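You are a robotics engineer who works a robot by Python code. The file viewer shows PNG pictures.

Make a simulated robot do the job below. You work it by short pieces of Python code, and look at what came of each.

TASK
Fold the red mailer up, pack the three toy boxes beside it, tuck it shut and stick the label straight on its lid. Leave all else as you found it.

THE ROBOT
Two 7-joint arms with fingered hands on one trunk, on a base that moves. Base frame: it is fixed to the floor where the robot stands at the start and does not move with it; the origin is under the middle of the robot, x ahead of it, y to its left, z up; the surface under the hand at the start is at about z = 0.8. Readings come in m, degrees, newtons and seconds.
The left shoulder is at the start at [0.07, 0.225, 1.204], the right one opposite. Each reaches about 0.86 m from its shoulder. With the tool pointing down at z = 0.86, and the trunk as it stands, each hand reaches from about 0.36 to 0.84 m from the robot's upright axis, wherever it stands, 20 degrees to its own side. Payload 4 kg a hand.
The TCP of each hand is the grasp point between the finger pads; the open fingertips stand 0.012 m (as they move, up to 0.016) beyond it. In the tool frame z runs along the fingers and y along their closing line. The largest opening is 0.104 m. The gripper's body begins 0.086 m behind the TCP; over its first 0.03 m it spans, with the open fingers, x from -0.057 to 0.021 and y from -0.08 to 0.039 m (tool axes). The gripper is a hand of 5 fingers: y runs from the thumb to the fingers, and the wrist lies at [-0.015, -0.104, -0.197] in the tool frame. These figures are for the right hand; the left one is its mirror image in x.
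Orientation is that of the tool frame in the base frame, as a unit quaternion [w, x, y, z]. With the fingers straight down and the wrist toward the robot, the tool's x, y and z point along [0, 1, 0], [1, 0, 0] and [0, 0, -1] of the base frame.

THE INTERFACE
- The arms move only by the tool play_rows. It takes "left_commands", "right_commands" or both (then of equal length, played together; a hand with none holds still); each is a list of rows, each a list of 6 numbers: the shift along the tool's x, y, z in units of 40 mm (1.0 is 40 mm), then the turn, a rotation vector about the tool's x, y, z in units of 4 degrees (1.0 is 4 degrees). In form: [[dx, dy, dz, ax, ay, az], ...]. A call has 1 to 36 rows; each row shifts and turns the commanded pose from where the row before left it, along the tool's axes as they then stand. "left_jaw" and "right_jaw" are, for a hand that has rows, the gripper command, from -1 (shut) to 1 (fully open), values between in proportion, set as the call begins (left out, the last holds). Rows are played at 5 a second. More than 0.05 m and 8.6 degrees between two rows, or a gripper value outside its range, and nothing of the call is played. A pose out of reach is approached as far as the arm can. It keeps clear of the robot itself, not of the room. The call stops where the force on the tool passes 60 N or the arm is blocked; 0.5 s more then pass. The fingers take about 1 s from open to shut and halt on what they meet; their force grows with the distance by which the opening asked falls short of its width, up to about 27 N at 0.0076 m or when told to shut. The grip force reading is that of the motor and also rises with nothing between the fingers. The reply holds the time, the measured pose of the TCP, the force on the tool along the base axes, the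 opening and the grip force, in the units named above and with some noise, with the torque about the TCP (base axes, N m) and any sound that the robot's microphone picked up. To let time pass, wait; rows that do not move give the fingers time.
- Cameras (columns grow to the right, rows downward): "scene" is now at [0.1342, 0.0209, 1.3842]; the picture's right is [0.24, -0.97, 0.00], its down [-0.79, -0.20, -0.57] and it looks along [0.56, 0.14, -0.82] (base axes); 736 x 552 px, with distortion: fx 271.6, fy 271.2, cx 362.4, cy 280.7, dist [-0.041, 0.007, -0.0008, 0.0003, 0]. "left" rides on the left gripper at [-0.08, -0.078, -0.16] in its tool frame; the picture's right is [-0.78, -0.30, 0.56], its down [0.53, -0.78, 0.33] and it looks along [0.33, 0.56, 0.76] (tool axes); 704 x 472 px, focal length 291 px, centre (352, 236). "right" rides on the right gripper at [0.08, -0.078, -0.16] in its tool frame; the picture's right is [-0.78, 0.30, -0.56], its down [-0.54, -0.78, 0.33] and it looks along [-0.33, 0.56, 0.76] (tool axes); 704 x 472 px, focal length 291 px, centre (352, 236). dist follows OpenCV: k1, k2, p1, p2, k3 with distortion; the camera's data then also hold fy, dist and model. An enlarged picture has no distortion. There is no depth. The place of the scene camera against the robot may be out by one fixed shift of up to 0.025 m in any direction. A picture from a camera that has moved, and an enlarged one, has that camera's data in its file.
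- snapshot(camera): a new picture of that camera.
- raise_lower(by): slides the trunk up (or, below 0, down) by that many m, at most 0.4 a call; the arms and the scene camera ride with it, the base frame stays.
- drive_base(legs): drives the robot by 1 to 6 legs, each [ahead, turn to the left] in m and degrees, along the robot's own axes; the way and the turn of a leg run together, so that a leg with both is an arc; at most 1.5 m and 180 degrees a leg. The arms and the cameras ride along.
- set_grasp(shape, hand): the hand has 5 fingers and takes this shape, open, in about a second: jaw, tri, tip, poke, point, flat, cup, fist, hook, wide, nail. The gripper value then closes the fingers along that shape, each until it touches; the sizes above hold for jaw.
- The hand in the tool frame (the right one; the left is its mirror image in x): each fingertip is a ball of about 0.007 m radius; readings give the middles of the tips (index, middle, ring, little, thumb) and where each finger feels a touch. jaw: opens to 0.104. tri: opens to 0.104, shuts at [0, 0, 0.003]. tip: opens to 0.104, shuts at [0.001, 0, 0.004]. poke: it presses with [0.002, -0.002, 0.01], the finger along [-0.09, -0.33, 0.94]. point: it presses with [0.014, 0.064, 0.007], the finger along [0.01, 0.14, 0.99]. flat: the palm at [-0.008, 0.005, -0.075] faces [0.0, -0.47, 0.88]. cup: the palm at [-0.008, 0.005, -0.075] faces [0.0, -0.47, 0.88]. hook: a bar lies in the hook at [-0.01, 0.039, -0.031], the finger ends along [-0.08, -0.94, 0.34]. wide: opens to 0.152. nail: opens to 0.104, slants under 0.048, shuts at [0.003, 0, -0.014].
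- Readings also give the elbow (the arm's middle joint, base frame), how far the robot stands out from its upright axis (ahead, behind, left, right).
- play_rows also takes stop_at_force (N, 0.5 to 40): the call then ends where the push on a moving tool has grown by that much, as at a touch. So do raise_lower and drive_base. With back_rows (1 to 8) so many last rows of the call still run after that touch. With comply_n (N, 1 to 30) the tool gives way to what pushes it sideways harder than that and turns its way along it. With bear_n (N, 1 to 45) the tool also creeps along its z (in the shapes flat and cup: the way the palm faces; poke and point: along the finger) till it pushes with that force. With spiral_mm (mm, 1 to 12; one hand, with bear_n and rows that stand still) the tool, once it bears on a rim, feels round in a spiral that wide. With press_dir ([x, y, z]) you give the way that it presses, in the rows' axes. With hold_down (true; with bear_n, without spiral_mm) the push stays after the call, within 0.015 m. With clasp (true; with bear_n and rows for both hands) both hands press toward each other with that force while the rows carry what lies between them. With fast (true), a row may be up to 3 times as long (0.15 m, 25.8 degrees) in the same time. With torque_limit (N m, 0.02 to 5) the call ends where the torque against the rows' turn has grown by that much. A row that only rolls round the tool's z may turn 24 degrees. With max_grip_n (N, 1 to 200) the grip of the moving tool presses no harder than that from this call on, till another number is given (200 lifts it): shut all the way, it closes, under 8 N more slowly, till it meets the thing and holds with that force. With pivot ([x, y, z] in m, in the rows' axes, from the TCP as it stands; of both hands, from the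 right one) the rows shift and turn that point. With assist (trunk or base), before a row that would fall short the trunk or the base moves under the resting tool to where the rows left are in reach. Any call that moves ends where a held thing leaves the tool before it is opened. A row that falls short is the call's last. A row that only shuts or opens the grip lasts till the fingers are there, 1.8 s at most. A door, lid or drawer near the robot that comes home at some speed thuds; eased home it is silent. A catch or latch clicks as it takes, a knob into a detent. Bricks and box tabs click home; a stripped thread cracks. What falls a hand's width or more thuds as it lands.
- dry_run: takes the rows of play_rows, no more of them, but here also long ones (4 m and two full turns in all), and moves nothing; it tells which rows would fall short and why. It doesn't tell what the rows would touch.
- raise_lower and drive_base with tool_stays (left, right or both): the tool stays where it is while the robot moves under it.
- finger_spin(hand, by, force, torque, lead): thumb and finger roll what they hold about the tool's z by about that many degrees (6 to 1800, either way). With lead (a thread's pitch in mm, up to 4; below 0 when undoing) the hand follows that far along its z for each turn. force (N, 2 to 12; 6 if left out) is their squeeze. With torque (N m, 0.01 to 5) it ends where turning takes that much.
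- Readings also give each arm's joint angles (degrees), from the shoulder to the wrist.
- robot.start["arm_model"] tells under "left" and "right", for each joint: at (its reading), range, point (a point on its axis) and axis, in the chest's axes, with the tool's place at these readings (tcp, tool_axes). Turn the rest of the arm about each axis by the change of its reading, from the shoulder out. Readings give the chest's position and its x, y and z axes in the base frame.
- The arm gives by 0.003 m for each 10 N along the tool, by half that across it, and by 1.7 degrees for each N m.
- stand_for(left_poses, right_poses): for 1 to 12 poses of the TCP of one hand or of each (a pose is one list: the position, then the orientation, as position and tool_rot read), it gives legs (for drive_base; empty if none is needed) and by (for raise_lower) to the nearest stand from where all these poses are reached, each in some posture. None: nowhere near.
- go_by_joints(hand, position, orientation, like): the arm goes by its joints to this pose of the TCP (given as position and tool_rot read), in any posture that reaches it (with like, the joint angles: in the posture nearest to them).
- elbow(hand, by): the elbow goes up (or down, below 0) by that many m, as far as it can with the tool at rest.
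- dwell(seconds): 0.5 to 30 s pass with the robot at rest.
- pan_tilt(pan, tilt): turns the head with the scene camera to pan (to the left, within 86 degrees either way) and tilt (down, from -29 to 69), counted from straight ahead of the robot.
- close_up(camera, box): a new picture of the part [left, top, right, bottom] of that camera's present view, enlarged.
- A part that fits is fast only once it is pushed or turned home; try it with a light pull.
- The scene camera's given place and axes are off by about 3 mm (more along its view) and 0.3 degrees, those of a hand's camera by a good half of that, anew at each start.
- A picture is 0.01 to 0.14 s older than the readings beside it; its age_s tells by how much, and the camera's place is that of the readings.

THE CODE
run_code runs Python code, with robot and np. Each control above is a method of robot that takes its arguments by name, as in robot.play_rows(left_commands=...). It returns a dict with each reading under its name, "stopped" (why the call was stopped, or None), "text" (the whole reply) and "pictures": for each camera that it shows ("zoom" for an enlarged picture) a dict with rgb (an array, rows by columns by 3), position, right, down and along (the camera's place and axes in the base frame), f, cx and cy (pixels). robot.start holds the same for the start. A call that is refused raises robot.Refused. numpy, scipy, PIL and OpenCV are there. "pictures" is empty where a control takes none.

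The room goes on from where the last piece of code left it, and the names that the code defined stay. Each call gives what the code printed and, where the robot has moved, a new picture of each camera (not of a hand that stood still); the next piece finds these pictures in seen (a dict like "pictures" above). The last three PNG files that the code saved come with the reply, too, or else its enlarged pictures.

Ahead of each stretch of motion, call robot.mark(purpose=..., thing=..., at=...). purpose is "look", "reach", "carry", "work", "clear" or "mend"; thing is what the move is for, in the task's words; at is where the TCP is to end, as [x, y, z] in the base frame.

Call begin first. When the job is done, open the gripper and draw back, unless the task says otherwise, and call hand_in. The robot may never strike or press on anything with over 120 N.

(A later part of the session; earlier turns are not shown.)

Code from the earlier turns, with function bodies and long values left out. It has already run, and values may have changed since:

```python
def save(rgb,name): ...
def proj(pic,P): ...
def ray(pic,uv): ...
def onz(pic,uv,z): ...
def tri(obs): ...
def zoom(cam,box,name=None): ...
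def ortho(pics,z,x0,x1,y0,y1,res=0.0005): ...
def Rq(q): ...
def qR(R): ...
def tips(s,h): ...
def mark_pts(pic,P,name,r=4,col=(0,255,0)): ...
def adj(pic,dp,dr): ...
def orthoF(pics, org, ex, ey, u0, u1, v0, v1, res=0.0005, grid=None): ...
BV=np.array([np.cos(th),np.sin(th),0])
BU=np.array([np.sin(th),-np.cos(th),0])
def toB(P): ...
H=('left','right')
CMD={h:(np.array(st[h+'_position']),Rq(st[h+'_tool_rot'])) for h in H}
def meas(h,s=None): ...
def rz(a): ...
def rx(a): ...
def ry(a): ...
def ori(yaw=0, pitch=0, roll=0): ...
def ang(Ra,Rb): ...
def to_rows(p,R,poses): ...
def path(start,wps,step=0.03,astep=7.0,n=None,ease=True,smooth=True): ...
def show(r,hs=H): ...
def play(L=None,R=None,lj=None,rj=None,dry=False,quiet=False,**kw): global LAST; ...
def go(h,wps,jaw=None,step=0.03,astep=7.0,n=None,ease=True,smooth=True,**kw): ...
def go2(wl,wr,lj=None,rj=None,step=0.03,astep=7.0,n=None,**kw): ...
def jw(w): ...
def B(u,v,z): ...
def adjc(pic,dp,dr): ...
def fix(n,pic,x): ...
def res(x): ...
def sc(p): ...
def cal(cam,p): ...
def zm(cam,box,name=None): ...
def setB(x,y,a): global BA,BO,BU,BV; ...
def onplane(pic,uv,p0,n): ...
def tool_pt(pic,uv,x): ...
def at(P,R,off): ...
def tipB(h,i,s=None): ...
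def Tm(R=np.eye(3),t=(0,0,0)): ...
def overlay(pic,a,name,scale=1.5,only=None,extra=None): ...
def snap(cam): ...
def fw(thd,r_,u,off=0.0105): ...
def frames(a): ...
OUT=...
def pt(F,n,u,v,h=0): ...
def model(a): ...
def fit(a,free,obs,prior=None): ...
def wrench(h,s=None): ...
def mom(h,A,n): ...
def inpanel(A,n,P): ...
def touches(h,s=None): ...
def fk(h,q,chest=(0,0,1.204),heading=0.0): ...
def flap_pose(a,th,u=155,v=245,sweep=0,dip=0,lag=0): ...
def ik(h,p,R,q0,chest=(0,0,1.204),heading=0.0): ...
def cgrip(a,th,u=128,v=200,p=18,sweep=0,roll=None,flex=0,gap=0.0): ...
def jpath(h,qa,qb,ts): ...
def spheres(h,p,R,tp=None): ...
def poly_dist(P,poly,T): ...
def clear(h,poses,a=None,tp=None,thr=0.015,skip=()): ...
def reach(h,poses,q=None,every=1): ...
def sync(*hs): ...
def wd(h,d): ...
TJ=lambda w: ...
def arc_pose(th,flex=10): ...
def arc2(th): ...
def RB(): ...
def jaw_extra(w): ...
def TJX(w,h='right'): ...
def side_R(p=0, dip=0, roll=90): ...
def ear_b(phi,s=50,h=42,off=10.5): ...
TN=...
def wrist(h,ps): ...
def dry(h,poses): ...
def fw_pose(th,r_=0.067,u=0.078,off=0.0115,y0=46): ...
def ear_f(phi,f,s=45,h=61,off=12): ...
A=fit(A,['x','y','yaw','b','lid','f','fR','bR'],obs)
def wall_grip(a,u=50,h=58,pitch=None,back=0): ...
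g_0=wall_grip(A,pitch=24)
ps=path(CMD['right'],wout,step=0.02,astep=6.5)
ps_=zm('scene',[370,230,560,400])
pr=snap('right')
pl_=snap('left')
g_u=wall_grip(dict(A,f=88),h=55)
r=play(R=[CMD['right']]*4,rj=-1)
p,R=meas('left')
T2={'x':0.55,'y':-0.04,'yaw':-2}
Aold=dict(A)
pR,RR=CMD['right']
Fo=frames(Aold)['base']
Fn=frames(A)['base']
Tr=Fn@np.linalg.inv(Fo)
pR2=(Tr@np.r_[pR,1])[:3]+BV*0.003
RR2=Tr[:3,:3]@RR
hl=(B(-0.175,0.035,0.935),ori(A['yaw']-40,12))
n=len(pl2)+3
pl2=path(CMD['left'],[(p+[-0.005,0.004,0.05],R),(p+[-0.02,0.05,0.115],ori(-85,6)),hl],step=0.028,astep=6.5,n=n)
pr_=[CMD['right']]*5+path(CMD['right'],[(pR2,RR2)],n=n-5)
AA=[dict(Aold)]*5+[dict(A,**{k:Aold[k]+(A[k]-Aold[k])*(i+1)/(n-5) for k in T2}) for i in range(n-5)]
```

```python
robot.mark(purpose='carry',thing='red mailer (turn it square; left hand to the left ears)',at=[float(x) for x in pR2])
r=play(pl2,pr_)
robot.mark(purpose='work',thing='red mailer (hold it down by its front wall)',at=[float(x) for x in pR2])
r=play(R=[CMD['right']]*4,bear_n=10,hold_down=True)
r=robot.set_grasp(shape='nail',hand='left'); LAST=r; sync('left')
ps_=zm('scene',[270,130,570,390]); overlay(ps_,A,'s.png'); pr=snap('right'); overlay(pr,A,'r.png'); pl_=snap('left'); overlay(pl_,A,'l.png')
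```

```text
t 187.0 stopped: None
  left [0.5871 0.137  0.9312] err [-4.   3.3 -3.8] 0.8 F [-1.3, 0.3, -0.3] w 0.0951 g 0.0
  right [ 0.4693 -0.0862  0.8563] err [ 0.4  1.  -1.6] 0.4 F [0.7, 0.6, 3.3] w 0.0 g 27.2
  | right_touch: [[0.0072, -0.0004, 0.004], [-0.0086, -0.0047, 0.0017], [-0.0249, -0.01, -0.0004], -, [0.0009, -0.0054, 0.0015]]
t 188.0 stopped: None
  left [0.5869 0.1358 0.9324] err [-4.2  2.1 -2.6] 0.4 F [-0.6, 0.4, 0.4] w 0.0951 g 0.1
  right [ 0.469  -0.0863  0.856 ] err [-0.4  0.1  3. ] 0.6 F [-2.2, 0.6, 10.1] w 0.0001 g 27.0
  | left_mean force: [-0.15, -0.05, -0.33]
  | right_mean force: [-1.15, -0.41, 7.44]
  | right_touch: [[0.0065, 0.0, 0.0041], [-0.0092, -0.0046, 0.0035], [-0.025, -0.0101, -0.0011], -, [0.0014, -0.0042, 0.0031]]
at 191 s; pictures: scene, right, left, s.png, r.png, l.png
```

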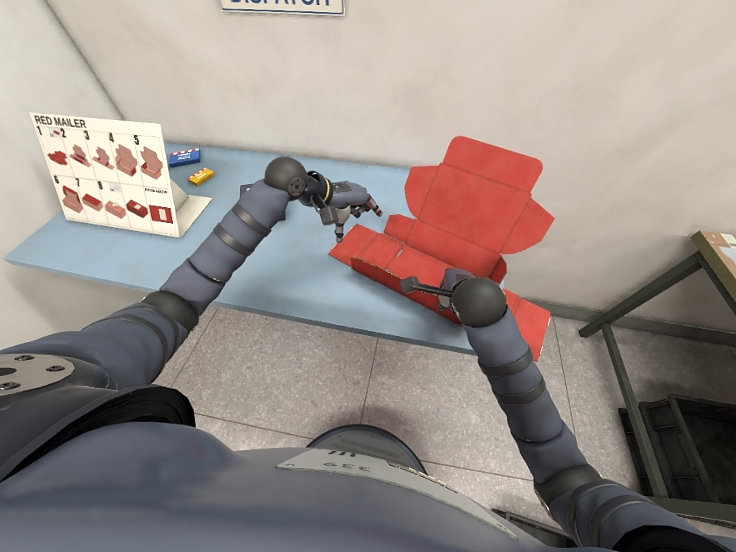

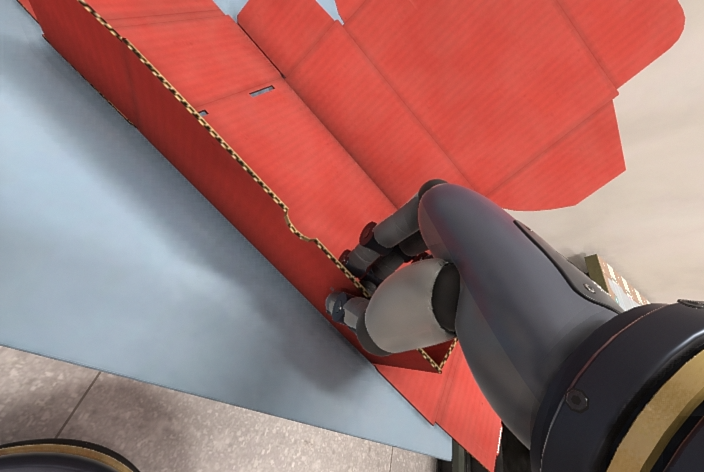

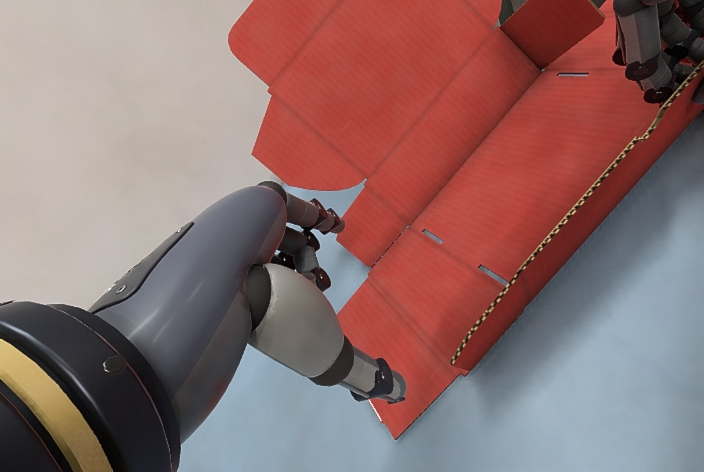

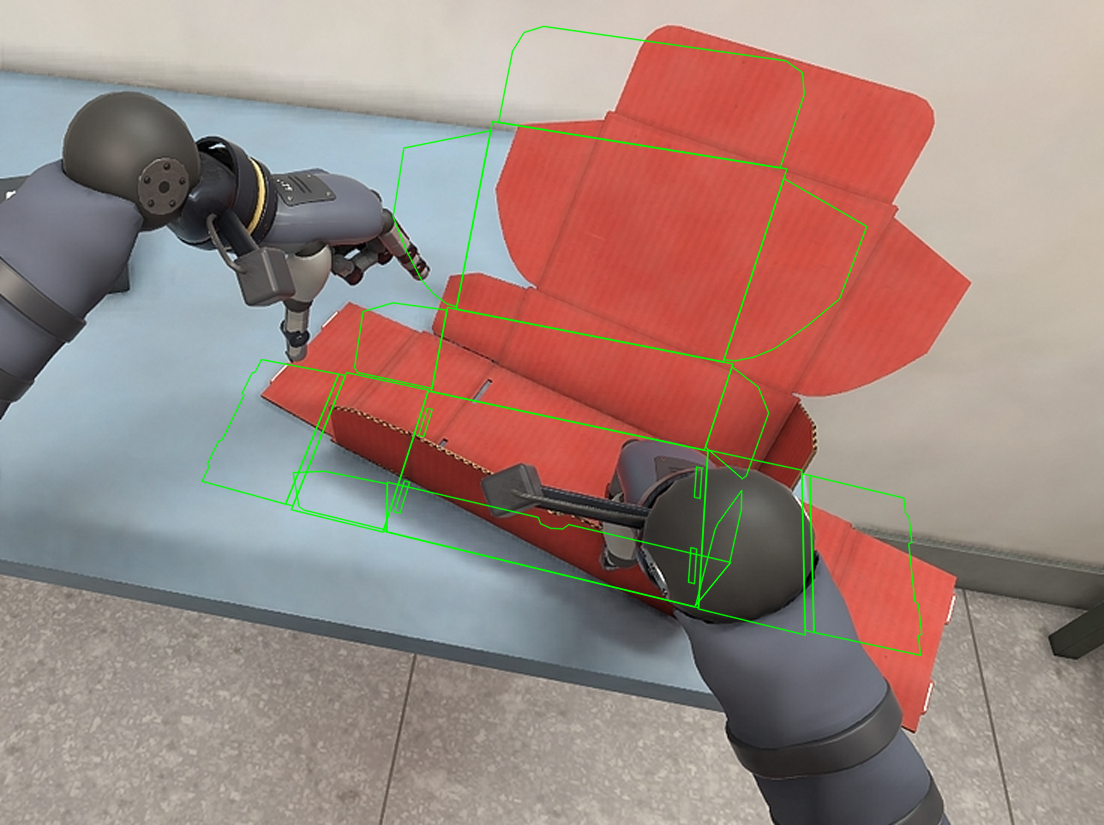

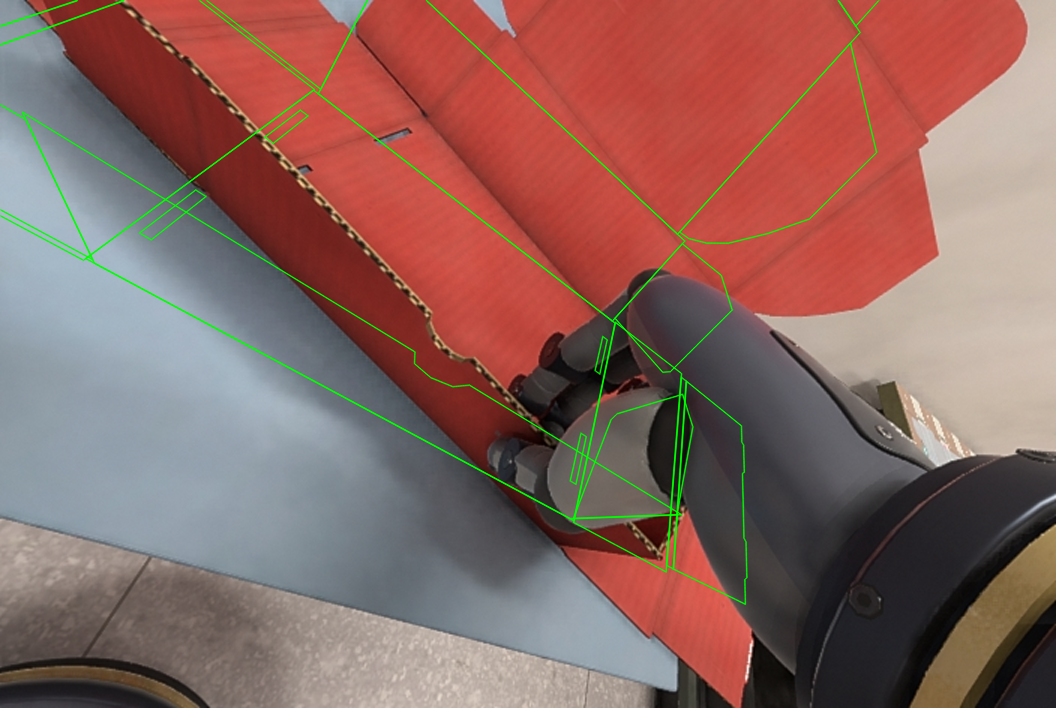

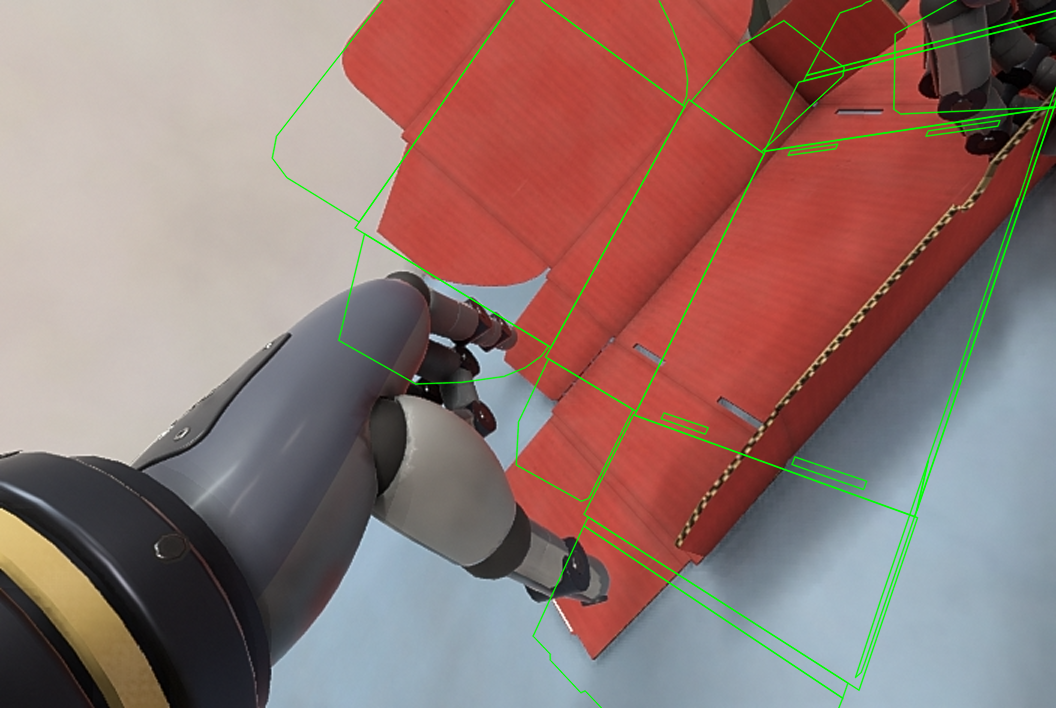

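```python
obs=[(ps_,1.5,uv,sp) for uv,sp in [((970,283),('dR',184,281)),((897,207),('lid',115,312)),((609,111),('lid',-115,312)),((955,578),('iR',287.5,73.5)),((917,730),('iR',287.5,-73.5)),((262,396),('iL',-287.5,-73.5)),((349,302),('iL',-287.5,73.5)),((482,390),('base',-119.6,42)),((449,275),('bL',-198,139)),((332,410),('fL',-198,-139,-1.5))]]
obs+=[(pl_,1.5,uv,sp) for uv,sp in [((858,111),('base',119.6,42)),((648,353),('base',-119.6,42)),((594,659),('iL',-287.5,-73.5)),((378,231),('dL',-184,281)),((681,546),('fL',-198,-139,-1.5)),((505,360),('bL',-198,139))]]
A=fit(dict(A,yaw=-20),['x','y','yaw','b','lid','f'],obs); setB(A['x'],A['y'],A['yaw'])
PIV=meas('right')[0]; print(inpanel(A,'base',PIV))
def turned(a,d):
    c=PIV+rz(d)@(np.array([a['x'],a['y'],PIV[2]])-PIV); return dict(a,x=c[0],y=c[1],yaw=a['yaw']+d)
print(turned(A,17))
IXL=np.array([-0.0023,0.0221,-0.0138]); THL=np.array([-0.0021,-0.0235,-0.0157]); TNL=np.array(TN)*[-1,1,1]
def ear_bl(a,phi,s=52,h=56,off=12,yaw=-35,pitch=8,b=None):
    F=frames(dict(a,bL=phi,b=a['b'] if b is None else b))
    return at(pt(F,'bL',-(123+s),79+h,-off),ori(a['yaw']+yaw,pitch),IXL)
for yaw,pitch in[(-20,5),(-35,5),(-35,-10),(-50,0)]:
    print(yaw,pitch); clear('left',[ear_bl(A,0,yaw=yaw,pitch=pitch)],A,tp=TNL,thr=0.012)
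```

```text
{'x': 0.566, 'y': -0.0664, 'z': 0.803, 'yaw': -18.8, 'f': 79.4, 'fR': 82, 'tx': 0, 'ty': 0, 'b': 61.6, 'oR': 0, 'lid': -7.4, 'dR': 1.9, 'bR': 74.3}
[2.3 0.7 0.6 1.7 1.7 0.4 0.8 1.3 0.5 2.  1.6 0.6 0.7 1.4 1.1 1.1]
[ 50.  -85.5  53. ]
{'x': np.float64(0.555989142919863), 'y': np.float64(-0.03884811938178596), 'z': 0.803, 'yaw': -1.779292924238213, 'f': 79.37935905996964, 'fR': 82, 'tx': 0, 'ty': 0, 'b': 61.582378984597, 'oR': 0, 'lid': -7.407786350947314, 'dR': 1.8688810442774884, 'bR': 74.28657512945914}
-20 5
left clear: {'tip0/bL': (1, 0), 'tip6/bL': (11, 0), 'tip8/bL': (-9, 0), 'tip9/bL': (8, 0), 'tip10/bL': (7, 0)}
-35 5
left clear: {'tip0/bL': (1, 0), 'tip6/bL': (9, 0), 'tip7/bL': (11, 0), 'tip7/dL': (8, 0), 'tip8/bL': (-4, 0), 'tip9/bL': (9, 0), 'tip10/bL': (10, 0)}
-35 -10
left clear: {'kn1/dL': (4, 0), 'kn2/dL': (-4, 0), 'kn3/dL': (9, 0), 'tip0/bL': (1, 0), 'tip6/bL': (12, 0), 'tip8/bL': (-2, 0)}
-50 0
left clear: {'kn2/dL': (3, 0), 'kn3/dL': (9, 0), 'tip0/bL': (1, 0), 'tip4/bL': (11, 0), 'tip6/bL': (8, 0), 'tip7/bL': (7, 0), 'tip7/dL': (6, 0), 'tip8/bL': (1, 0), 'tip9/bL': (10, 0)}
at 191 s; pictures: none, as the robot has not moved
```

```python
def chain(pts,n=3):
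    pts=np.array(pts); return [pts[i]+(pts[i+1]-pts[i])*t for i in range(len(pts)-1) for t in np.arange(n)/n]+[pts[-1]]
IDX_N=chain([[0.002,0.019,-0.011],[0.002,0.038,-0.019],[0.003,0.047,-0.039],[0.008,0.022,-0.082]])
THB_N=chain([[0.002,-0.020,-0.013],[0.002,-0.044,-0.021],[0.002,-0.044,-0.053]])
CURL=[[-0.0088,-0.004,-0.0471],[-0.0247,-0.0064,-0.0546],[-0.037,-0.0077,-0.062],[-0.012,0.012,-0.026],[-0.012,0.032,-0.036],[-0.029,0.008,-0.034],[-0.029,0.028,-0.042],[-0.044,0.02,-0.05]]
def mir(h,P): return np.array(P)*([1,1,1] if h=='right' else [-1,1,1])
def mind(a,names,pose,P,r_=0.008):
    PP,F=model(a); return min(poly_dist(pose[0]+pose[1]@c,PP[n],F[n])-r_ for c in P for n in names)
def push_pose(a,n,uv,R,ref,P):
    F=frames(a); T=F[n]; PP=np.array([pt(F,n,u,v) for u,v in OUT[n]])
    for off in np.arange(60,0,-1.0):
        ps=at(pt(F,n,uv[0],uv[1],-off),R,ref)
        if min(poly_dist(ps[0]+R@c,PP,T) for c in P)<0.008: break
    return ps
def body_min(h,a,pose,names=None):
    PP,F=model(a); S=spheres(h,*pose,tp=np.zeros((0,3)))
    return min((poly_dist(c,PP[n],F[n])-r_,k,n) for k,(c,r_) in S.items() for n in (names or [n for n in PP if ' ' not in n]))
At=turned(A,17)
for yaw,pitch,roll in[(-45,5,0),(-45,10,-15),(-45,10,15),(-35,10,15),(-55,10,15),(-45,15,25)]:
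    out=[]
    for phi in(0,30,60,90,120,150):
        a=dict(At,bL=phi); R=ori(a['yaw']+yaw,pitch,roll)
        ps=push_pose(a,'bL',(-(123+56),79+55),R,mir('left',IDX_N[1]),mir('left',IDX_N))
        bm=body_min('left',a,ps,['bL','b','lid','dL','f','fL'])
        out.append('%d:c%.0f t%.0f i%.0f b%.0f'%(phi,1000*mind(a,['bL','b','dL'],ps,mir('left',CURL)),1000*mind(a,['bL','oL'],ps,mir('left',THB_N)),1000*mind(a,['b','dL','lid'],ps,mir('left',IDX_N)),bm[0]*1000))
    print(yaw,pitch,roll,' | '.join(out))
```

```text
-45 5 0 0:c-2 t10 i10 b16 | 30:c10 t13 i18 b34 | 60:c17 t28 i36 b36 | 90:c19 t42 i45 b42 | 120:c16 t50 i46 b49 | 150:c12 t46 i32 b50
-45 10 -15 0:c1 t8 i15 b24 | 30:c10 t11 i21 b37 | 60:c18 t24 i36 b40 | 90:c19 t39 i44 b47 | 120:c16 t47 i45 b47 | 150:c9 t43 i31 b32
-45 10 15 0:c-5 t7 i9 b24 | 30:c11 t16 i20 b29 | 60:c17 t32 i39 b29 | 90:c18 t43 i47 b36 | 120:c18 t48 i48 b46 | 150:c16 t43 i33 b55
-35 10 15 0:c-7 t8 i10 b26 | 30:c5 t8 i20 b32 | 60:c15 t24 i37 b30 | 90:c18 t37 i45 b35 | 120:c18 t44 i46 b44 | 150:c17 t44 i31 b53
-55 10 15 0:c1 t8 i10 b21 | 30:c13 t24 i21 b28 | 60:c18 t40 i40 b30 | 90:c18 t49 i48 b38 | 120:c17 t50 i49 b48 | 150:c15 t40 i33 b54
-45 15 25 0:c0 t6 i10 b16 | 30:c11 t19 i21 b25 | 60:c17 t35 i40 b24 | 90:c18 t43 i48 b33 | 120:c19 t45 i48 b44 | 150:c19 t40 i33 b44
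at 191 s; pictures: none, as the robot has not moved
```

```python
def ebl(a,phi,s=56,b=None,gap=0):
    a=dict(a,bL=phi,b=a['b'] if b is None else b); R=ori(a['yaw']-55,10,-10)
    ps=push_pose(a,'bL',(-(123+s),79+57),R,mir('left',IDX_N[1]),mir('left',IDX_N))
    return (ps[0]-frames(a)['bL'][:3,2]*gap,R)
e0=ebl(A,0,gap=0.003); ein=(e0[0]-BU*0.04+[0,0,0.006],e0[1])
pl2=[CMD['left']]*1+path(CMD['left'],[(ein[0]-BV*0.02+[0,0,0.035],e0[1]),ein,e0],step=0.018,astep=5)
clear('left',pl2[3:],A,tp=TNL,thr=0.008)
pR,RR=meas('right'); print(LAST['right_wrist_force'])
robot.mark(purpose='reach',thing='back left ear of the red mailer',at=[float(x) for x in e0[0]])
r=play(L=pl2,lj=jw(0.032))
print([inpanel(A,'bL',t) for t in tips(r,'left')[[0,4]]],r['left_fingertips'])
pl_=snap('left'); overlay(pl_,A,'l.png')
```

```text
left clear: {'tip0/bL': (2, 12), 'tip6/bL': (7, 12), 'tip8/bL': (6, 12)}
[-2.1, 0.1, 9.1]
t 194.9 stopped: None
  left [0.7046 0.1323 0.8854] err [-25.3  46.1  57.4] 7.2 F [-0.6, -0.9, 0.7] w 0.0323 g 0.1
  right [ 0.4687 -0.0859  0.8563] err [-0.7  0.5  3.3] 0.6 F [-1.7, 2.0, 9.9] w 0.0003 g 26.5
  | left hand out of reach, approached as far as the arm can: row 9 (row 9: the arm is stretched; short by 0.004 m and 1.0 degrees)
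  | right_touch: [[0.0059, 0.0001, 0.0034], [-0.0097, -0.0051, 0.0025], [-0.0246, -0.0104, -0.0019], -, [-0.0008, -0.006, 0.0011]]
[array([-217.5,  167.4,   46. ]), array([-252.2,  147.6,   69.7])] [[-0.002, 0.0229, -0.0134], [0.0092, -0.0041, -0.0463], [0.0248, -0.0072, -0.0551], [0.0363, -0.0077, -0.0616], [-0.0018, -0.0236, -0.0152]]
at 195 s; pictures: scene, left, l.png
```

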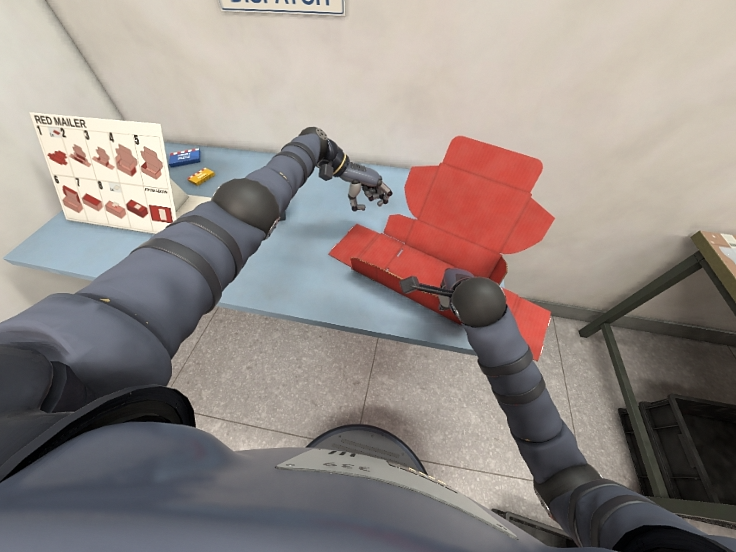

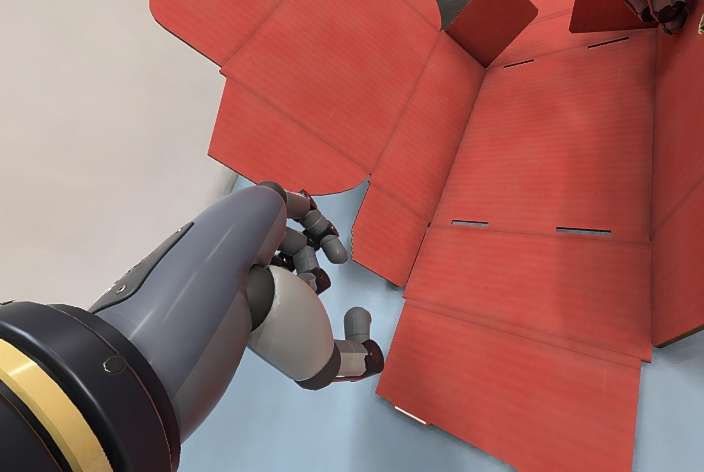

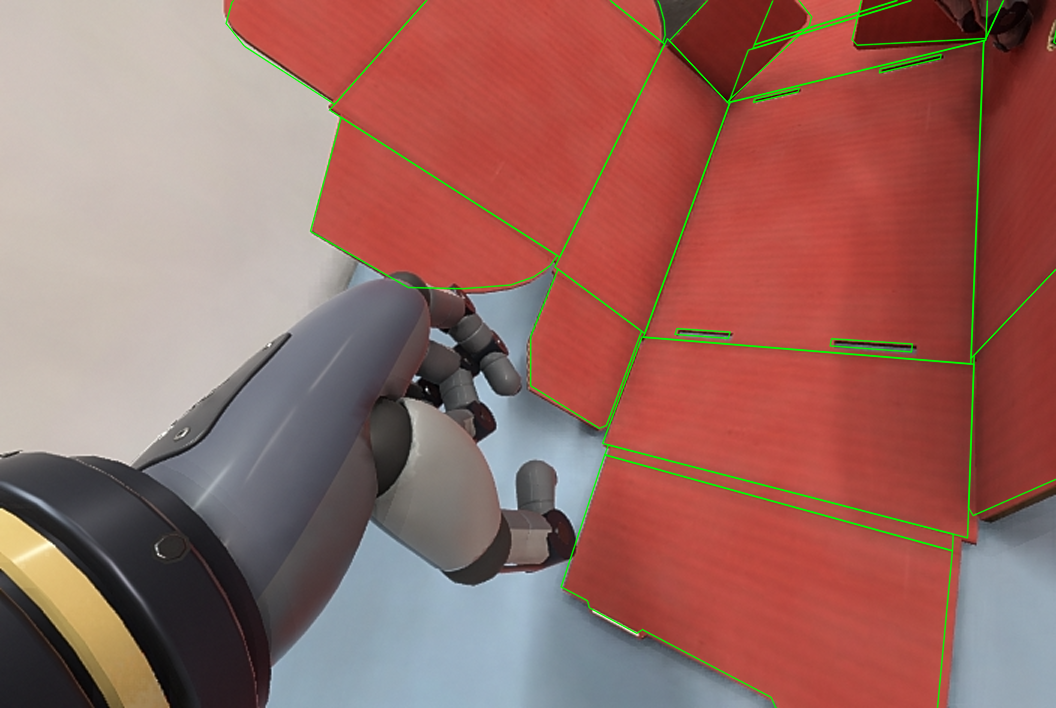

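```python
_play=play
def play(L=None,R=None,lj=None,rj=None,dry=False,**kw):
    r=_play(L,R,lj,rj,dry,**kw)
    if not dry and 'out of reach' in r['text']:
        for h in H:
            if h+' hand out of reach' in r['text']: sync(h)
    return r
sync('left')
def efl(a,phi,f=None,s=45,h=61,off=12):
    F=frames(dict(a,fL=phi,f=a['f'] if f is None else f)); k=np.clip((phi-15)/110,0,1)
    return at(pt(F,'fL',-(123+s),-(79+h),-off),ori(a['yaw']-20-55*k,20-4*k),THL)
def efl_hook(a,gap=0,up=0):
    F=frames(a); R=ori(a['yaw']-12,8)
    return at(pt(F,'fL',-(123+35),-(79+62+up),10+gap),R,IXL)
h0=efl_hook(A,gap=10); h1=efl_hook(A,gap=10,up=42)
p,R=CMD['left']
pl2=path(CMD['left'],[(p-BV*0.05+[0,0,0.025],R),h1,h0],step=0.025,astep=6.5)
clear('left',pl2,A,tp=TNL,thr=0.008)
turn=[efl_hook(turned(A,d),gap=-4) for d in(0,6,12,18)]
At=turned(A,17)
sch=[0,20,45,70,95,120,138,150]
fold=[efl(At,p_) for p_ in sch]
clear('left',fold,[dict(At,fL=p_) for p_ in sch],tp=TNL,thr=0.006)
print(dry('left',pl2+turn+fold))
SR=spheres('right',*meas('right'),tp=TJX(0.0))
for ps in fold[-2:]:
    SL=spheres('left',*ps,tp=TNL); print(sorted([(round(1000*(np.linalg.norm(SL[a][0]-SR[c][0])-SL[a][1]-SR[c][1])),a,c) for a in SL for c in SR])[:2])
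```

```text
left clear: {'tip8/fL': (6, 11)}
left clear: {'tip4/fL': (1, 3)}
every row is in reach
[(67, 'tip7', 'kn1'), (70, 'tip7', 'tip5')]
[(59, 'tip7', 'kn1'), (61, 'tip7', 'tip5')]
at 195 s; pictures: scene
```

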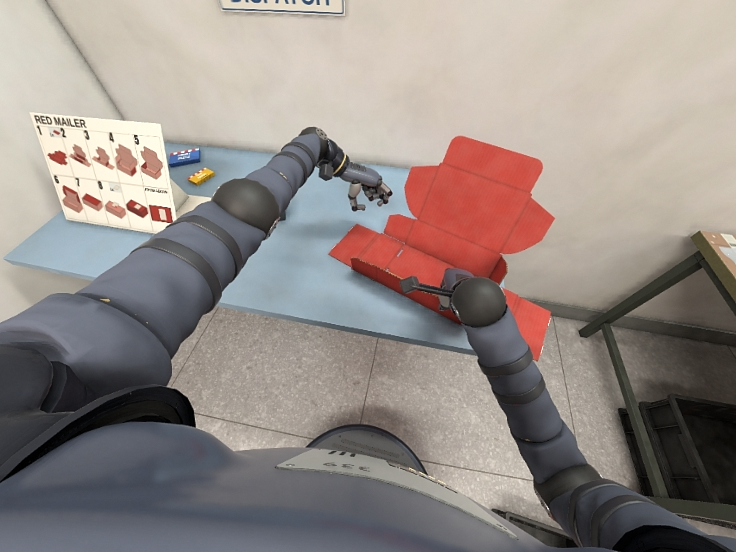

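```python
robot.mark(purpose='reach',thing='front left ear of the red mailer',at=[float(x) for x in h0[0]])
r=play(L=pl2)
pR,RR=meas('right'); CMD['right']=(pR-[0,0,0.003],CMD['right'][1])
r=play(R=path(CMD['right'],[(pR+[0,0,0.0008],CMD['right'][1])],n=2,ease=False)+[(pR+[0,0,0.0008],CMD['right'][1])]*2)
robot.mark(purpose='carry',thing='red mailer (swing it square)',at=[float(x) for x in turn[-1][0]])
r=play(L=path(CMD['left'],turn,step=0.011,astep=3))
ps_=zm('scene',[270,130,570,390]); overlay(ps_,At,'s.png'); pr=snap('right'); overlay(pr,At,'r.png'); pl_=snap('left'); overlay(pl_,At,'l.png')
```

```text
t 198.2 stopped: None
  left [0.5335 0.119  0.8504] err [-0.4  0.8 -0.5] 0.2 F [-0.7, -0.4, 0.3] w 0.0323 g 0.1
  right [ 0.4686 -0.0858  0.8562] err [-0.8  0.6  3.2] 0.6 F [-0.6, 0.9, 10.1] w 0.0004 g 27.3
  | right_touch: [[0.0053, 0.0, 0.0034], [-0.0093, -0.0044, 0.0026], [-0.0246, -0.01, -0.002], -, [-0.0019, -0.0066, 0.0012]]
t 199.1 stopped: None
  left [0.5324 0.1184 0.8523] err [-1.5  0.2  1.4] 0.2 F [-0.9, -0.1, 0.1] w 0.0323 g 0.0
  right [ 0.4695 -0.0866  0.8552] err [ 0.9 -0.8 -1.8] 0.4 F [-0.4, 0.4, 2.4] w 0.0001 g 26.7
  | left_mean force: [0.59, -0.19, -0.14]
  | right_mean force: [-0.38, 0.41, 3.08]
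  | right_touch: [[0.0062, 0.0005, 0.0033], [-0.0086, -0.0039, 0.0043], [-0.0252, -0.0098, -0.0022], -, [-0.0003, -0.0061, 0.0014]]
t 202.1 stopped: None
  left [0.4538 0.128  0.8487] err [-0.  -0.5  0.4] 0.2 F [0.6, 0.4, 0.5] w 0.0317 g 0.0
  right [ 0.4694 -0.0857  0.8553] err [ 0.8  0.1 -1.7] 0.5 F [-1.3, -1.0, -0.5] w 0.0001 g 27.6
  | left_touch: [[-0.004, 0.0174, -0.0128], -, -, -, -]
  | right_touch: [[0.0046, -0.0037, 0.0026], [-0.0102, -0.0039, 0.0039], [-0.0266, -0.0047, 0.0002], -, [-0.0017, -0.0072, 0.0011]]
at 202 s; pictures: scene, left, s.png, r.png, l.png
```

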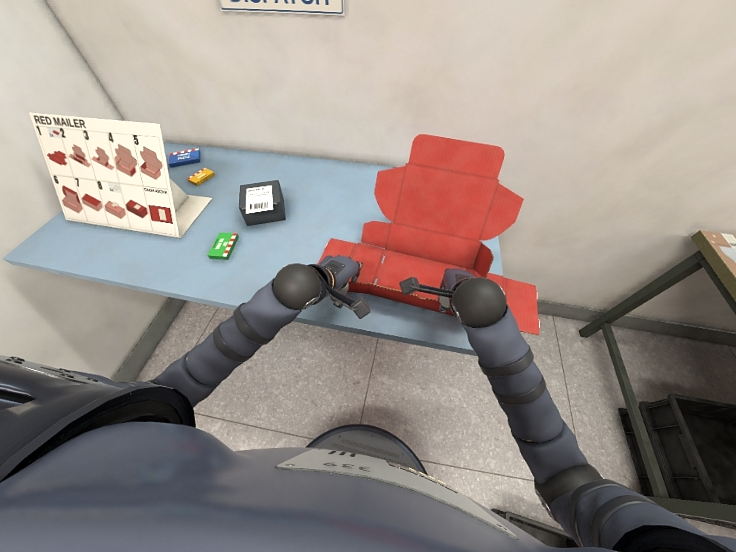

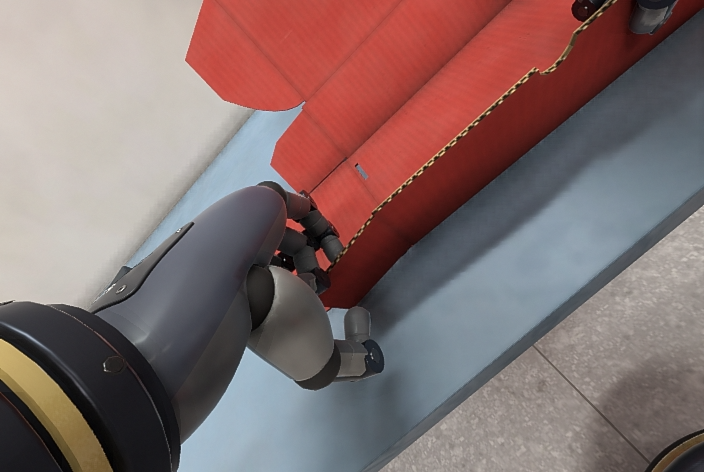

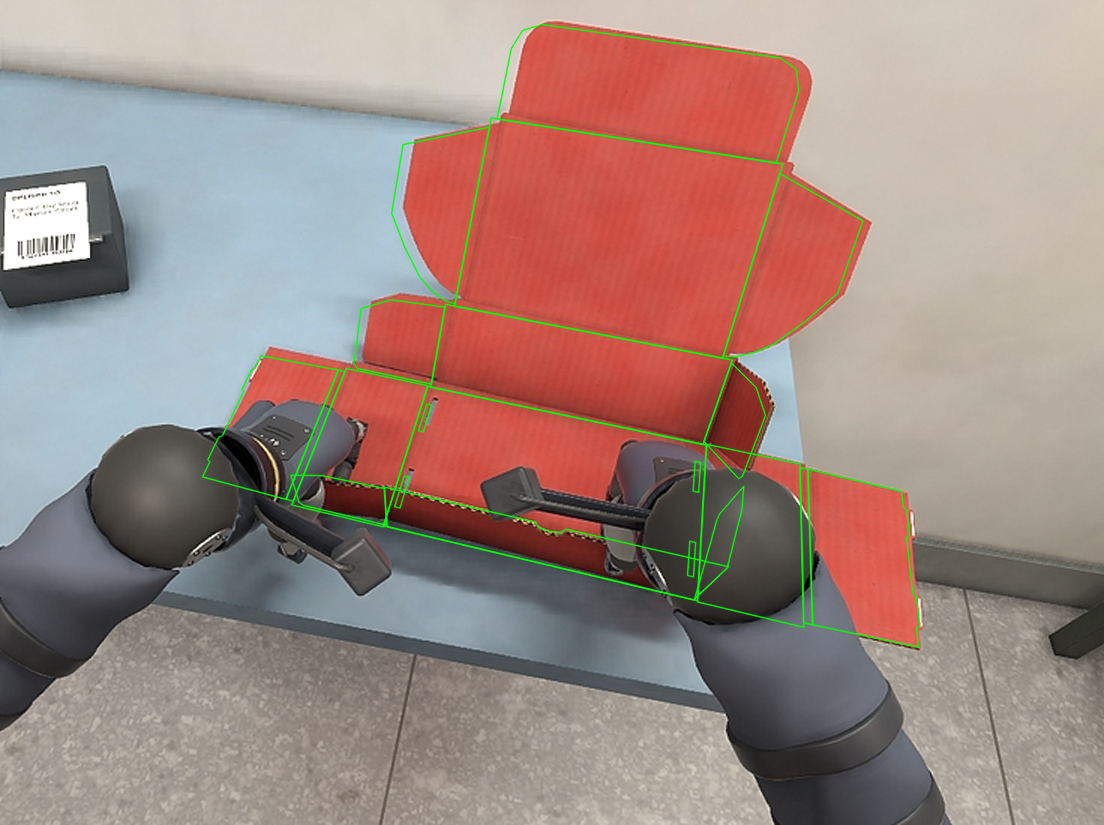

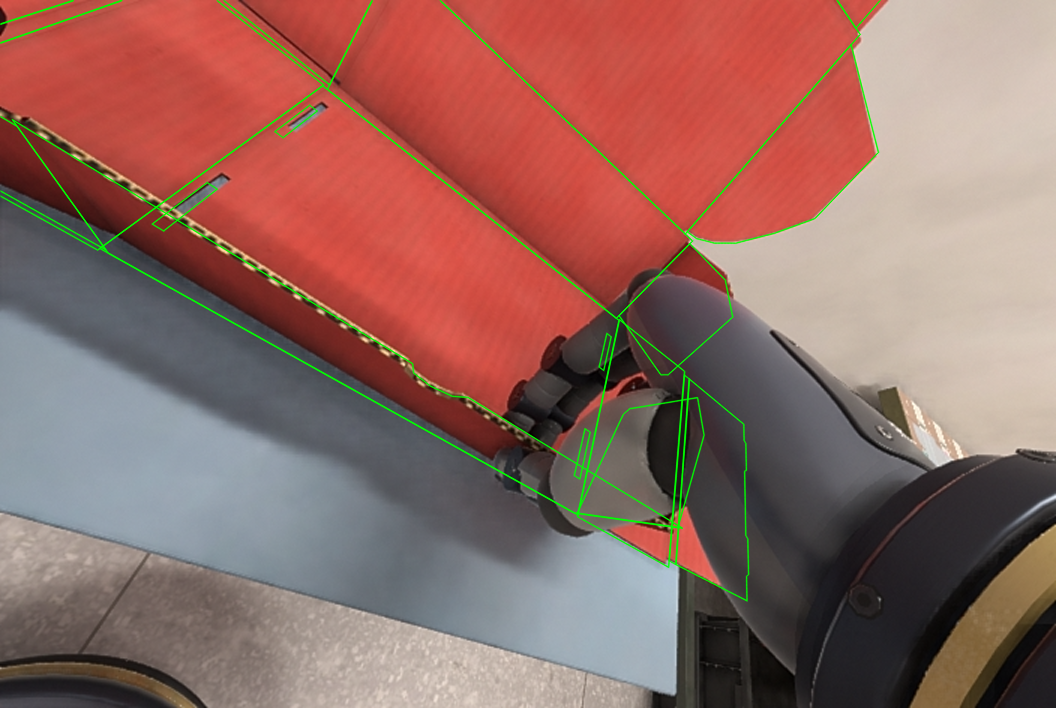

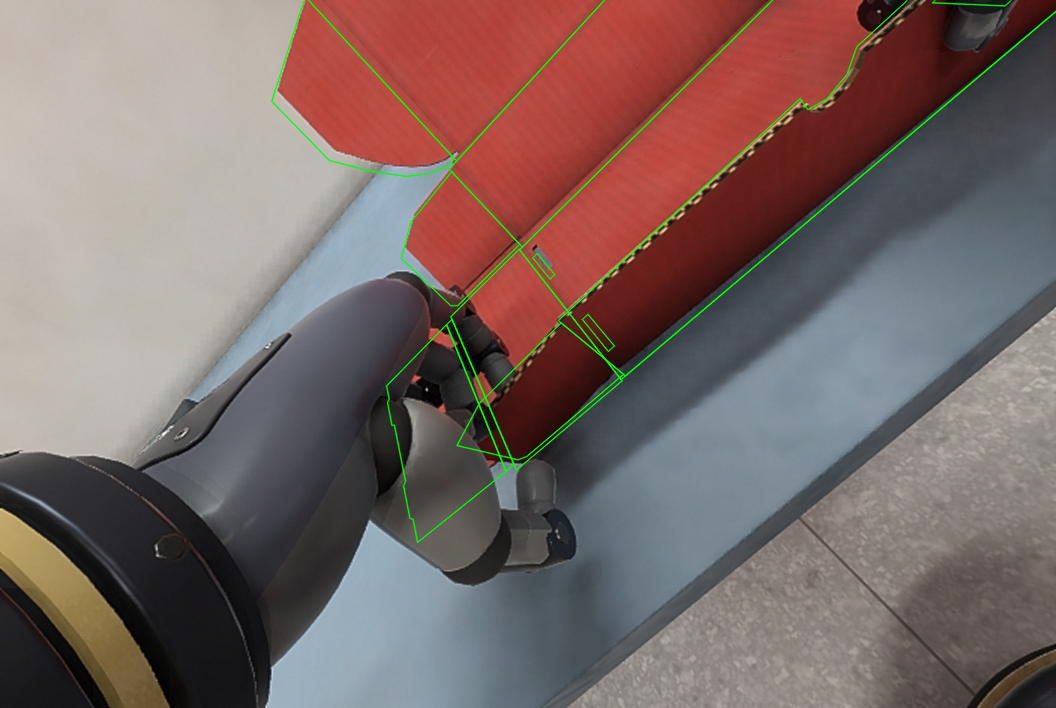

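```python
obs=[(ps_,1.5,uv,sp) for uv,sp in [((871,223),('dR',184,281)),((794,165),('lid',115,312)),((502,113),('lid',-115,312)),((909,494),('iR',287.5,73.5)),((920,647),('iR',287.5,-73.5)),((270,347),('iL',-287.5,73.5)),((432,409),('base',-119.6,42)),((371,302),('bL',-198,139))]]
obs+=[(pr,1.5,uv,sp) for uv,sp in [((310,114),('base',-119.6,42)),((413,368),('f',-11,-157.5,-1.5))]]
obs+=[(pl_,1.5,uv,sp) for uv,sp in [((541,256),('base',-119.6,42)),((278,91),('dL',-184,281)),((803,105),('f',-11,-157.5,-1.5)),((407,246),('bL',-198,139))]]
A=fit(At,['x','y','yaw','b','lid','f'],obs); setB(A['x'],A['y'],A['yaw'])
robot.mark(purpose='work',thing='front left ear of the red mailer (fold it in)',at=[float(x) for x in efl(A,150)[0]])
r=play(R=[CMD['right']]*4,bear_n=11,hold_down=True)
fold=[efl(A,p_) for p_ in(-4,20,45,70,95,120,138,150)]
ps=path(CMD['left'],fold,step=0.012,astep=4.5); ps+=[ps[-1]]*2
r=play(L=ps)
A2=dict(A,fL=150)
ps_=zm('scene',[270,130,570,390]); overlay(ps_,A2,'s.png'); pr=snap('right'); overlay(pr,A2,'r.png'); pl_=snap('left'); overlay(pl_,A2,'l.png')
```

```text
{'x': 0.562, 'y': -0.0417, 'z': 0.803, 'yaw': -3.2, 'f': 75.0, 'fR': 82, 'tx': 0, 'ty': 0, 'b': 50.1, 'oR': 0, 'lid': 11.7, 'dR': 1.9, 'bR': 74.3}
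[0.9 0.9 0.6 1.8 0.8 0.3 1.3 2.  2.9 2.3 0.6 0.1 1.8 0.6]
t 203.4 stopped: None
  left [0.4516 0.1292 0.8474] err [-2.2  0.7 -0.9] 0.2 F [-0.3, 0.8, 0.2] w 0.0327 g 0.0
  right [ 0.4694 -0.0868  0.8534] err [-0.5 -0.4  3.3] 0.8 F [-2.9, -2.6, 11.0] w 0.0002 g 26.7
  | left_mean force: [1.06, 0.34, -0.09]
  | left_touch: [[-0.0025, 0.0182, -0.0133], -, -, -, -]
  | right_mean force: [-2.4, -1.6, 8.57]
  | right_touch: [[0.0048, -0.0057, 0.0019], [-0.0103, -0.0039, 0.0042], [-0.0244, -0.0059, -0.0012], -, [-0.0019, -0.0082, 0.0006]]
t 208.6 stopped: None
  left [0.5108 0.0278 0.8616] err [-0.9  2.  -0.2] 0.3 F [-0.5, 1.0, 1.0] w 0.0306 g 0.1
  right [ 0.4713 -0.0866  0.8528] err [ 1.4 -0.2  2.7] 0.9 F [-1.3, -0.2, 11.4] w 0.0001 g 27.2
  | left_mean force: [0.7, 0.19, 0.45]
  | left_touch: [-, -, -, -, [-0.0077, -0.019, -0.0078]]
  | right_mean force: [-1.51, -0.34, 10.72]
  | right_touch: [[0.0059, -0.0019, 0.0025], [-0.0104, -0.0036, 0.004], [-0.0261, -0.0066, -0.0027], -, [-0.0004, -0.007, 0.0005]]
at 209 s; pictures: scene, left, s.png, r.png, l.png
```

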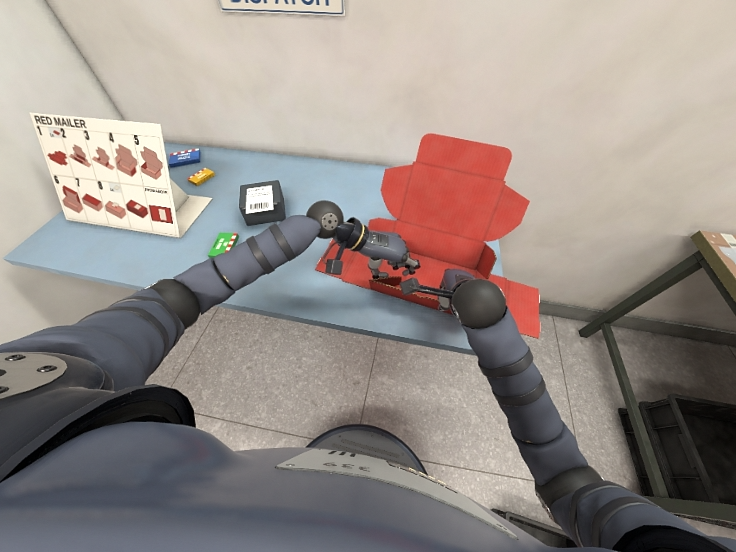

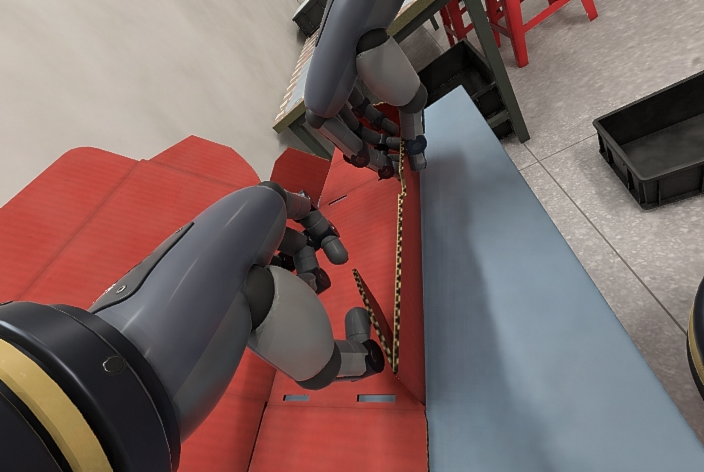

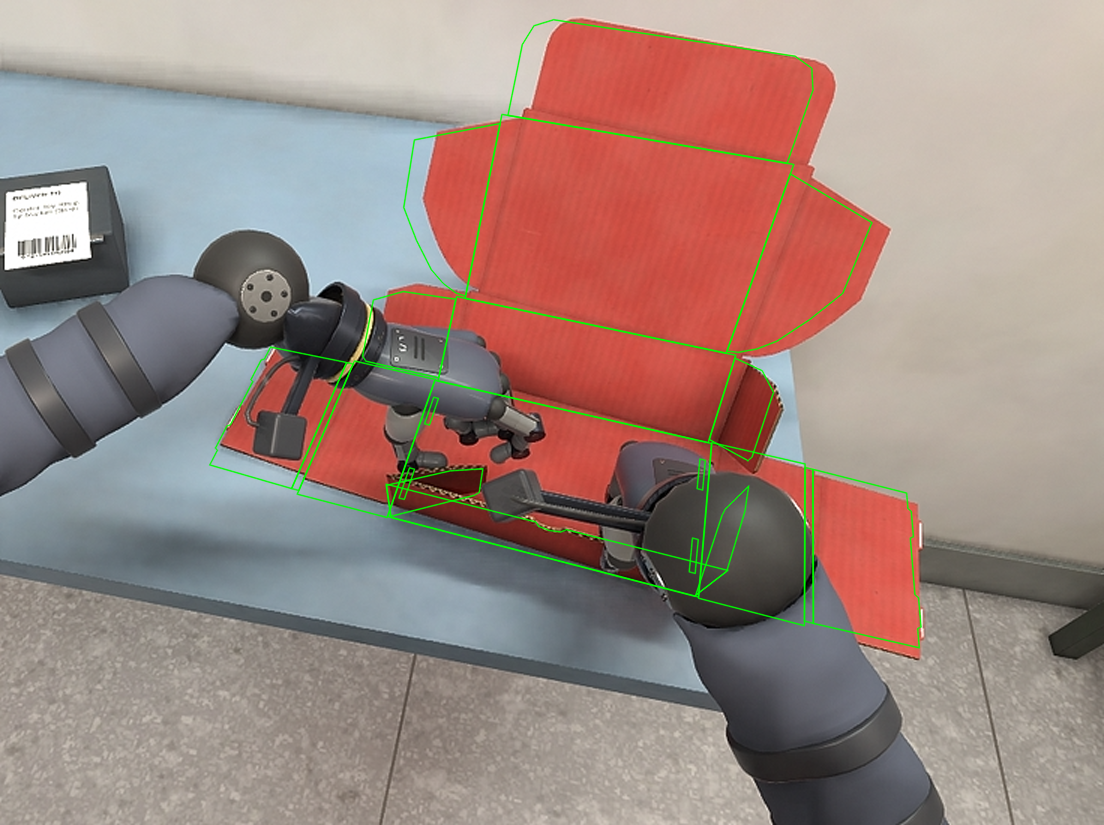

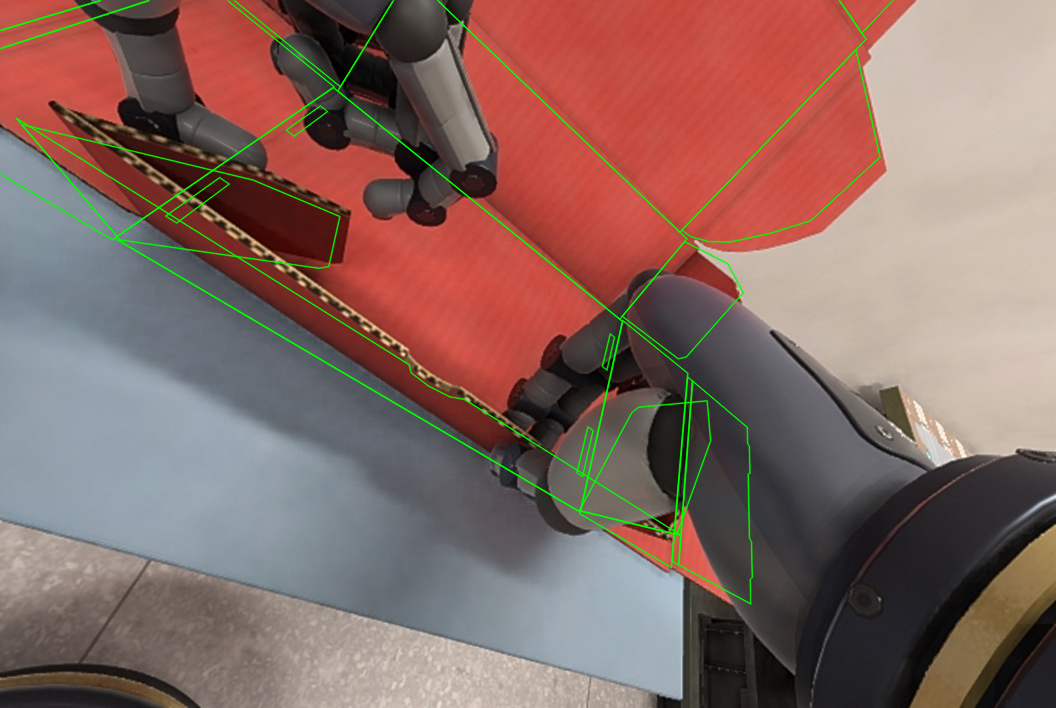

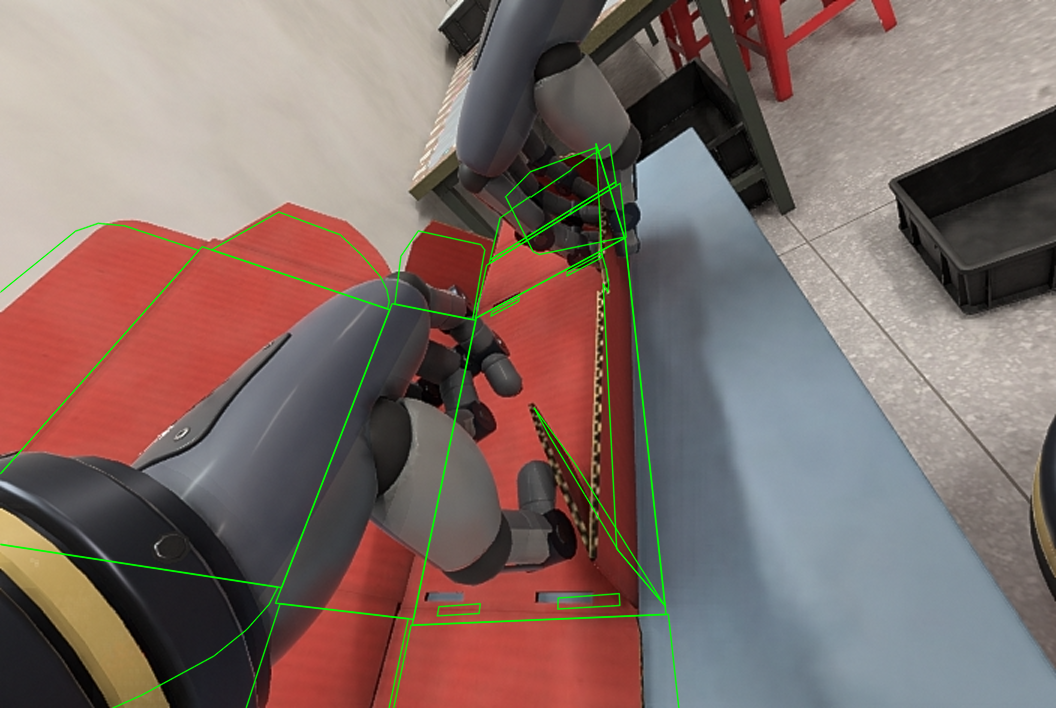

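```python
obs=[(ps_,1.5,uv,sp) for uv,sp in [((890,230),('dR',184,281)),((814,169),('lid',115,312)),((526,109),('lid',-115,312)),((917,505),('iR',287.5,73.5)),((921,657),('iR',287.5,-73.5)),((221,445),('iL',-287.5,-73.5)),((388,293),('bL',-198,139)),((742,355),('b',123,157.5))]]
obs+=[(pr,1.5,uv,sp) for uv,sp in [((52,103),('f',-123,-157.5,-1.5)),((413,362),('f',-11,-157.5,-1.5)),((886,170),('dR',184,281)),((700,245),('b',123,157.5))]]
obs+=[(pl_,1.5,uv,sp) for uv,sp in [((445,597),('base',-119.6,42)),((593,560),('f',-123,-157.5,-1.5)),((288,203),('dR',184,281)),((208,241),('lid',115,312))]]
A=fit(dict(A,lid=0,b=58),['x','y','yaw','b','lid','f'],obs); setB(A['x'],A['y'],A['yaw']); A['fL']=86
e0=ebl(A,0,gap=0.003); ein=(e0[0]-BU*0.04+[0,0,0.008],e0[1])
p,R=CMD['left']; R2=ori(A['yaw']-62,14,-4)
wout=[(efl(A,115,h=66)[0],R),(efl(A,85,h=76)[0],R),(B(-0.17,0.0,0.895),R2),(ein[0]-BV*0.015+[0,0,0.03],e0[1]),ein,e0]
pl2=path(CMD['left'],wout,step=0.02,astep=6)
clear('left',pl2[4:],A,tp=TNL,thr=0.008)
sch=[(15,66),(35,72),(60,72),(85,66),(110,60),(130,57),(150,55)]
fold=[ebl(A,p_,b=b_,s=52) for p_,b_ in sch]
print(dry('left',pl2+fold))
```

```text
{'x': 0.5684, 'y': -0.0468, 'z': 0.803, 'yaw': -6.2, 'f': 73.0, 'fR': 82, 'tx': 0, 'ty': 0, 'b': 51.3, 'oR': 0, 'lid': 7.9, 'dR': 1.9, 'bR': 74.3}
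[2.  1.9 1.5 1.4 0.5 0.6 2.1 5.2 2.  3.9 1.4 2.7 0.6 3.9 1.6 2.8]
left clear: {'tip6/bL': (5, 13), 'tip0/bL': (3, 13), 'tip7/bL': (5, 13), 'tip8/bL': (4, 13)}
left hand would fall short: row 15 (row 15: the arm is stretched; short by 0.018 m and 0.0 degrees; another posture of the arm reaches the last pose; with assist the robot looks for a place from which the rows are in reach)
at 209 s; pictures: scene
```

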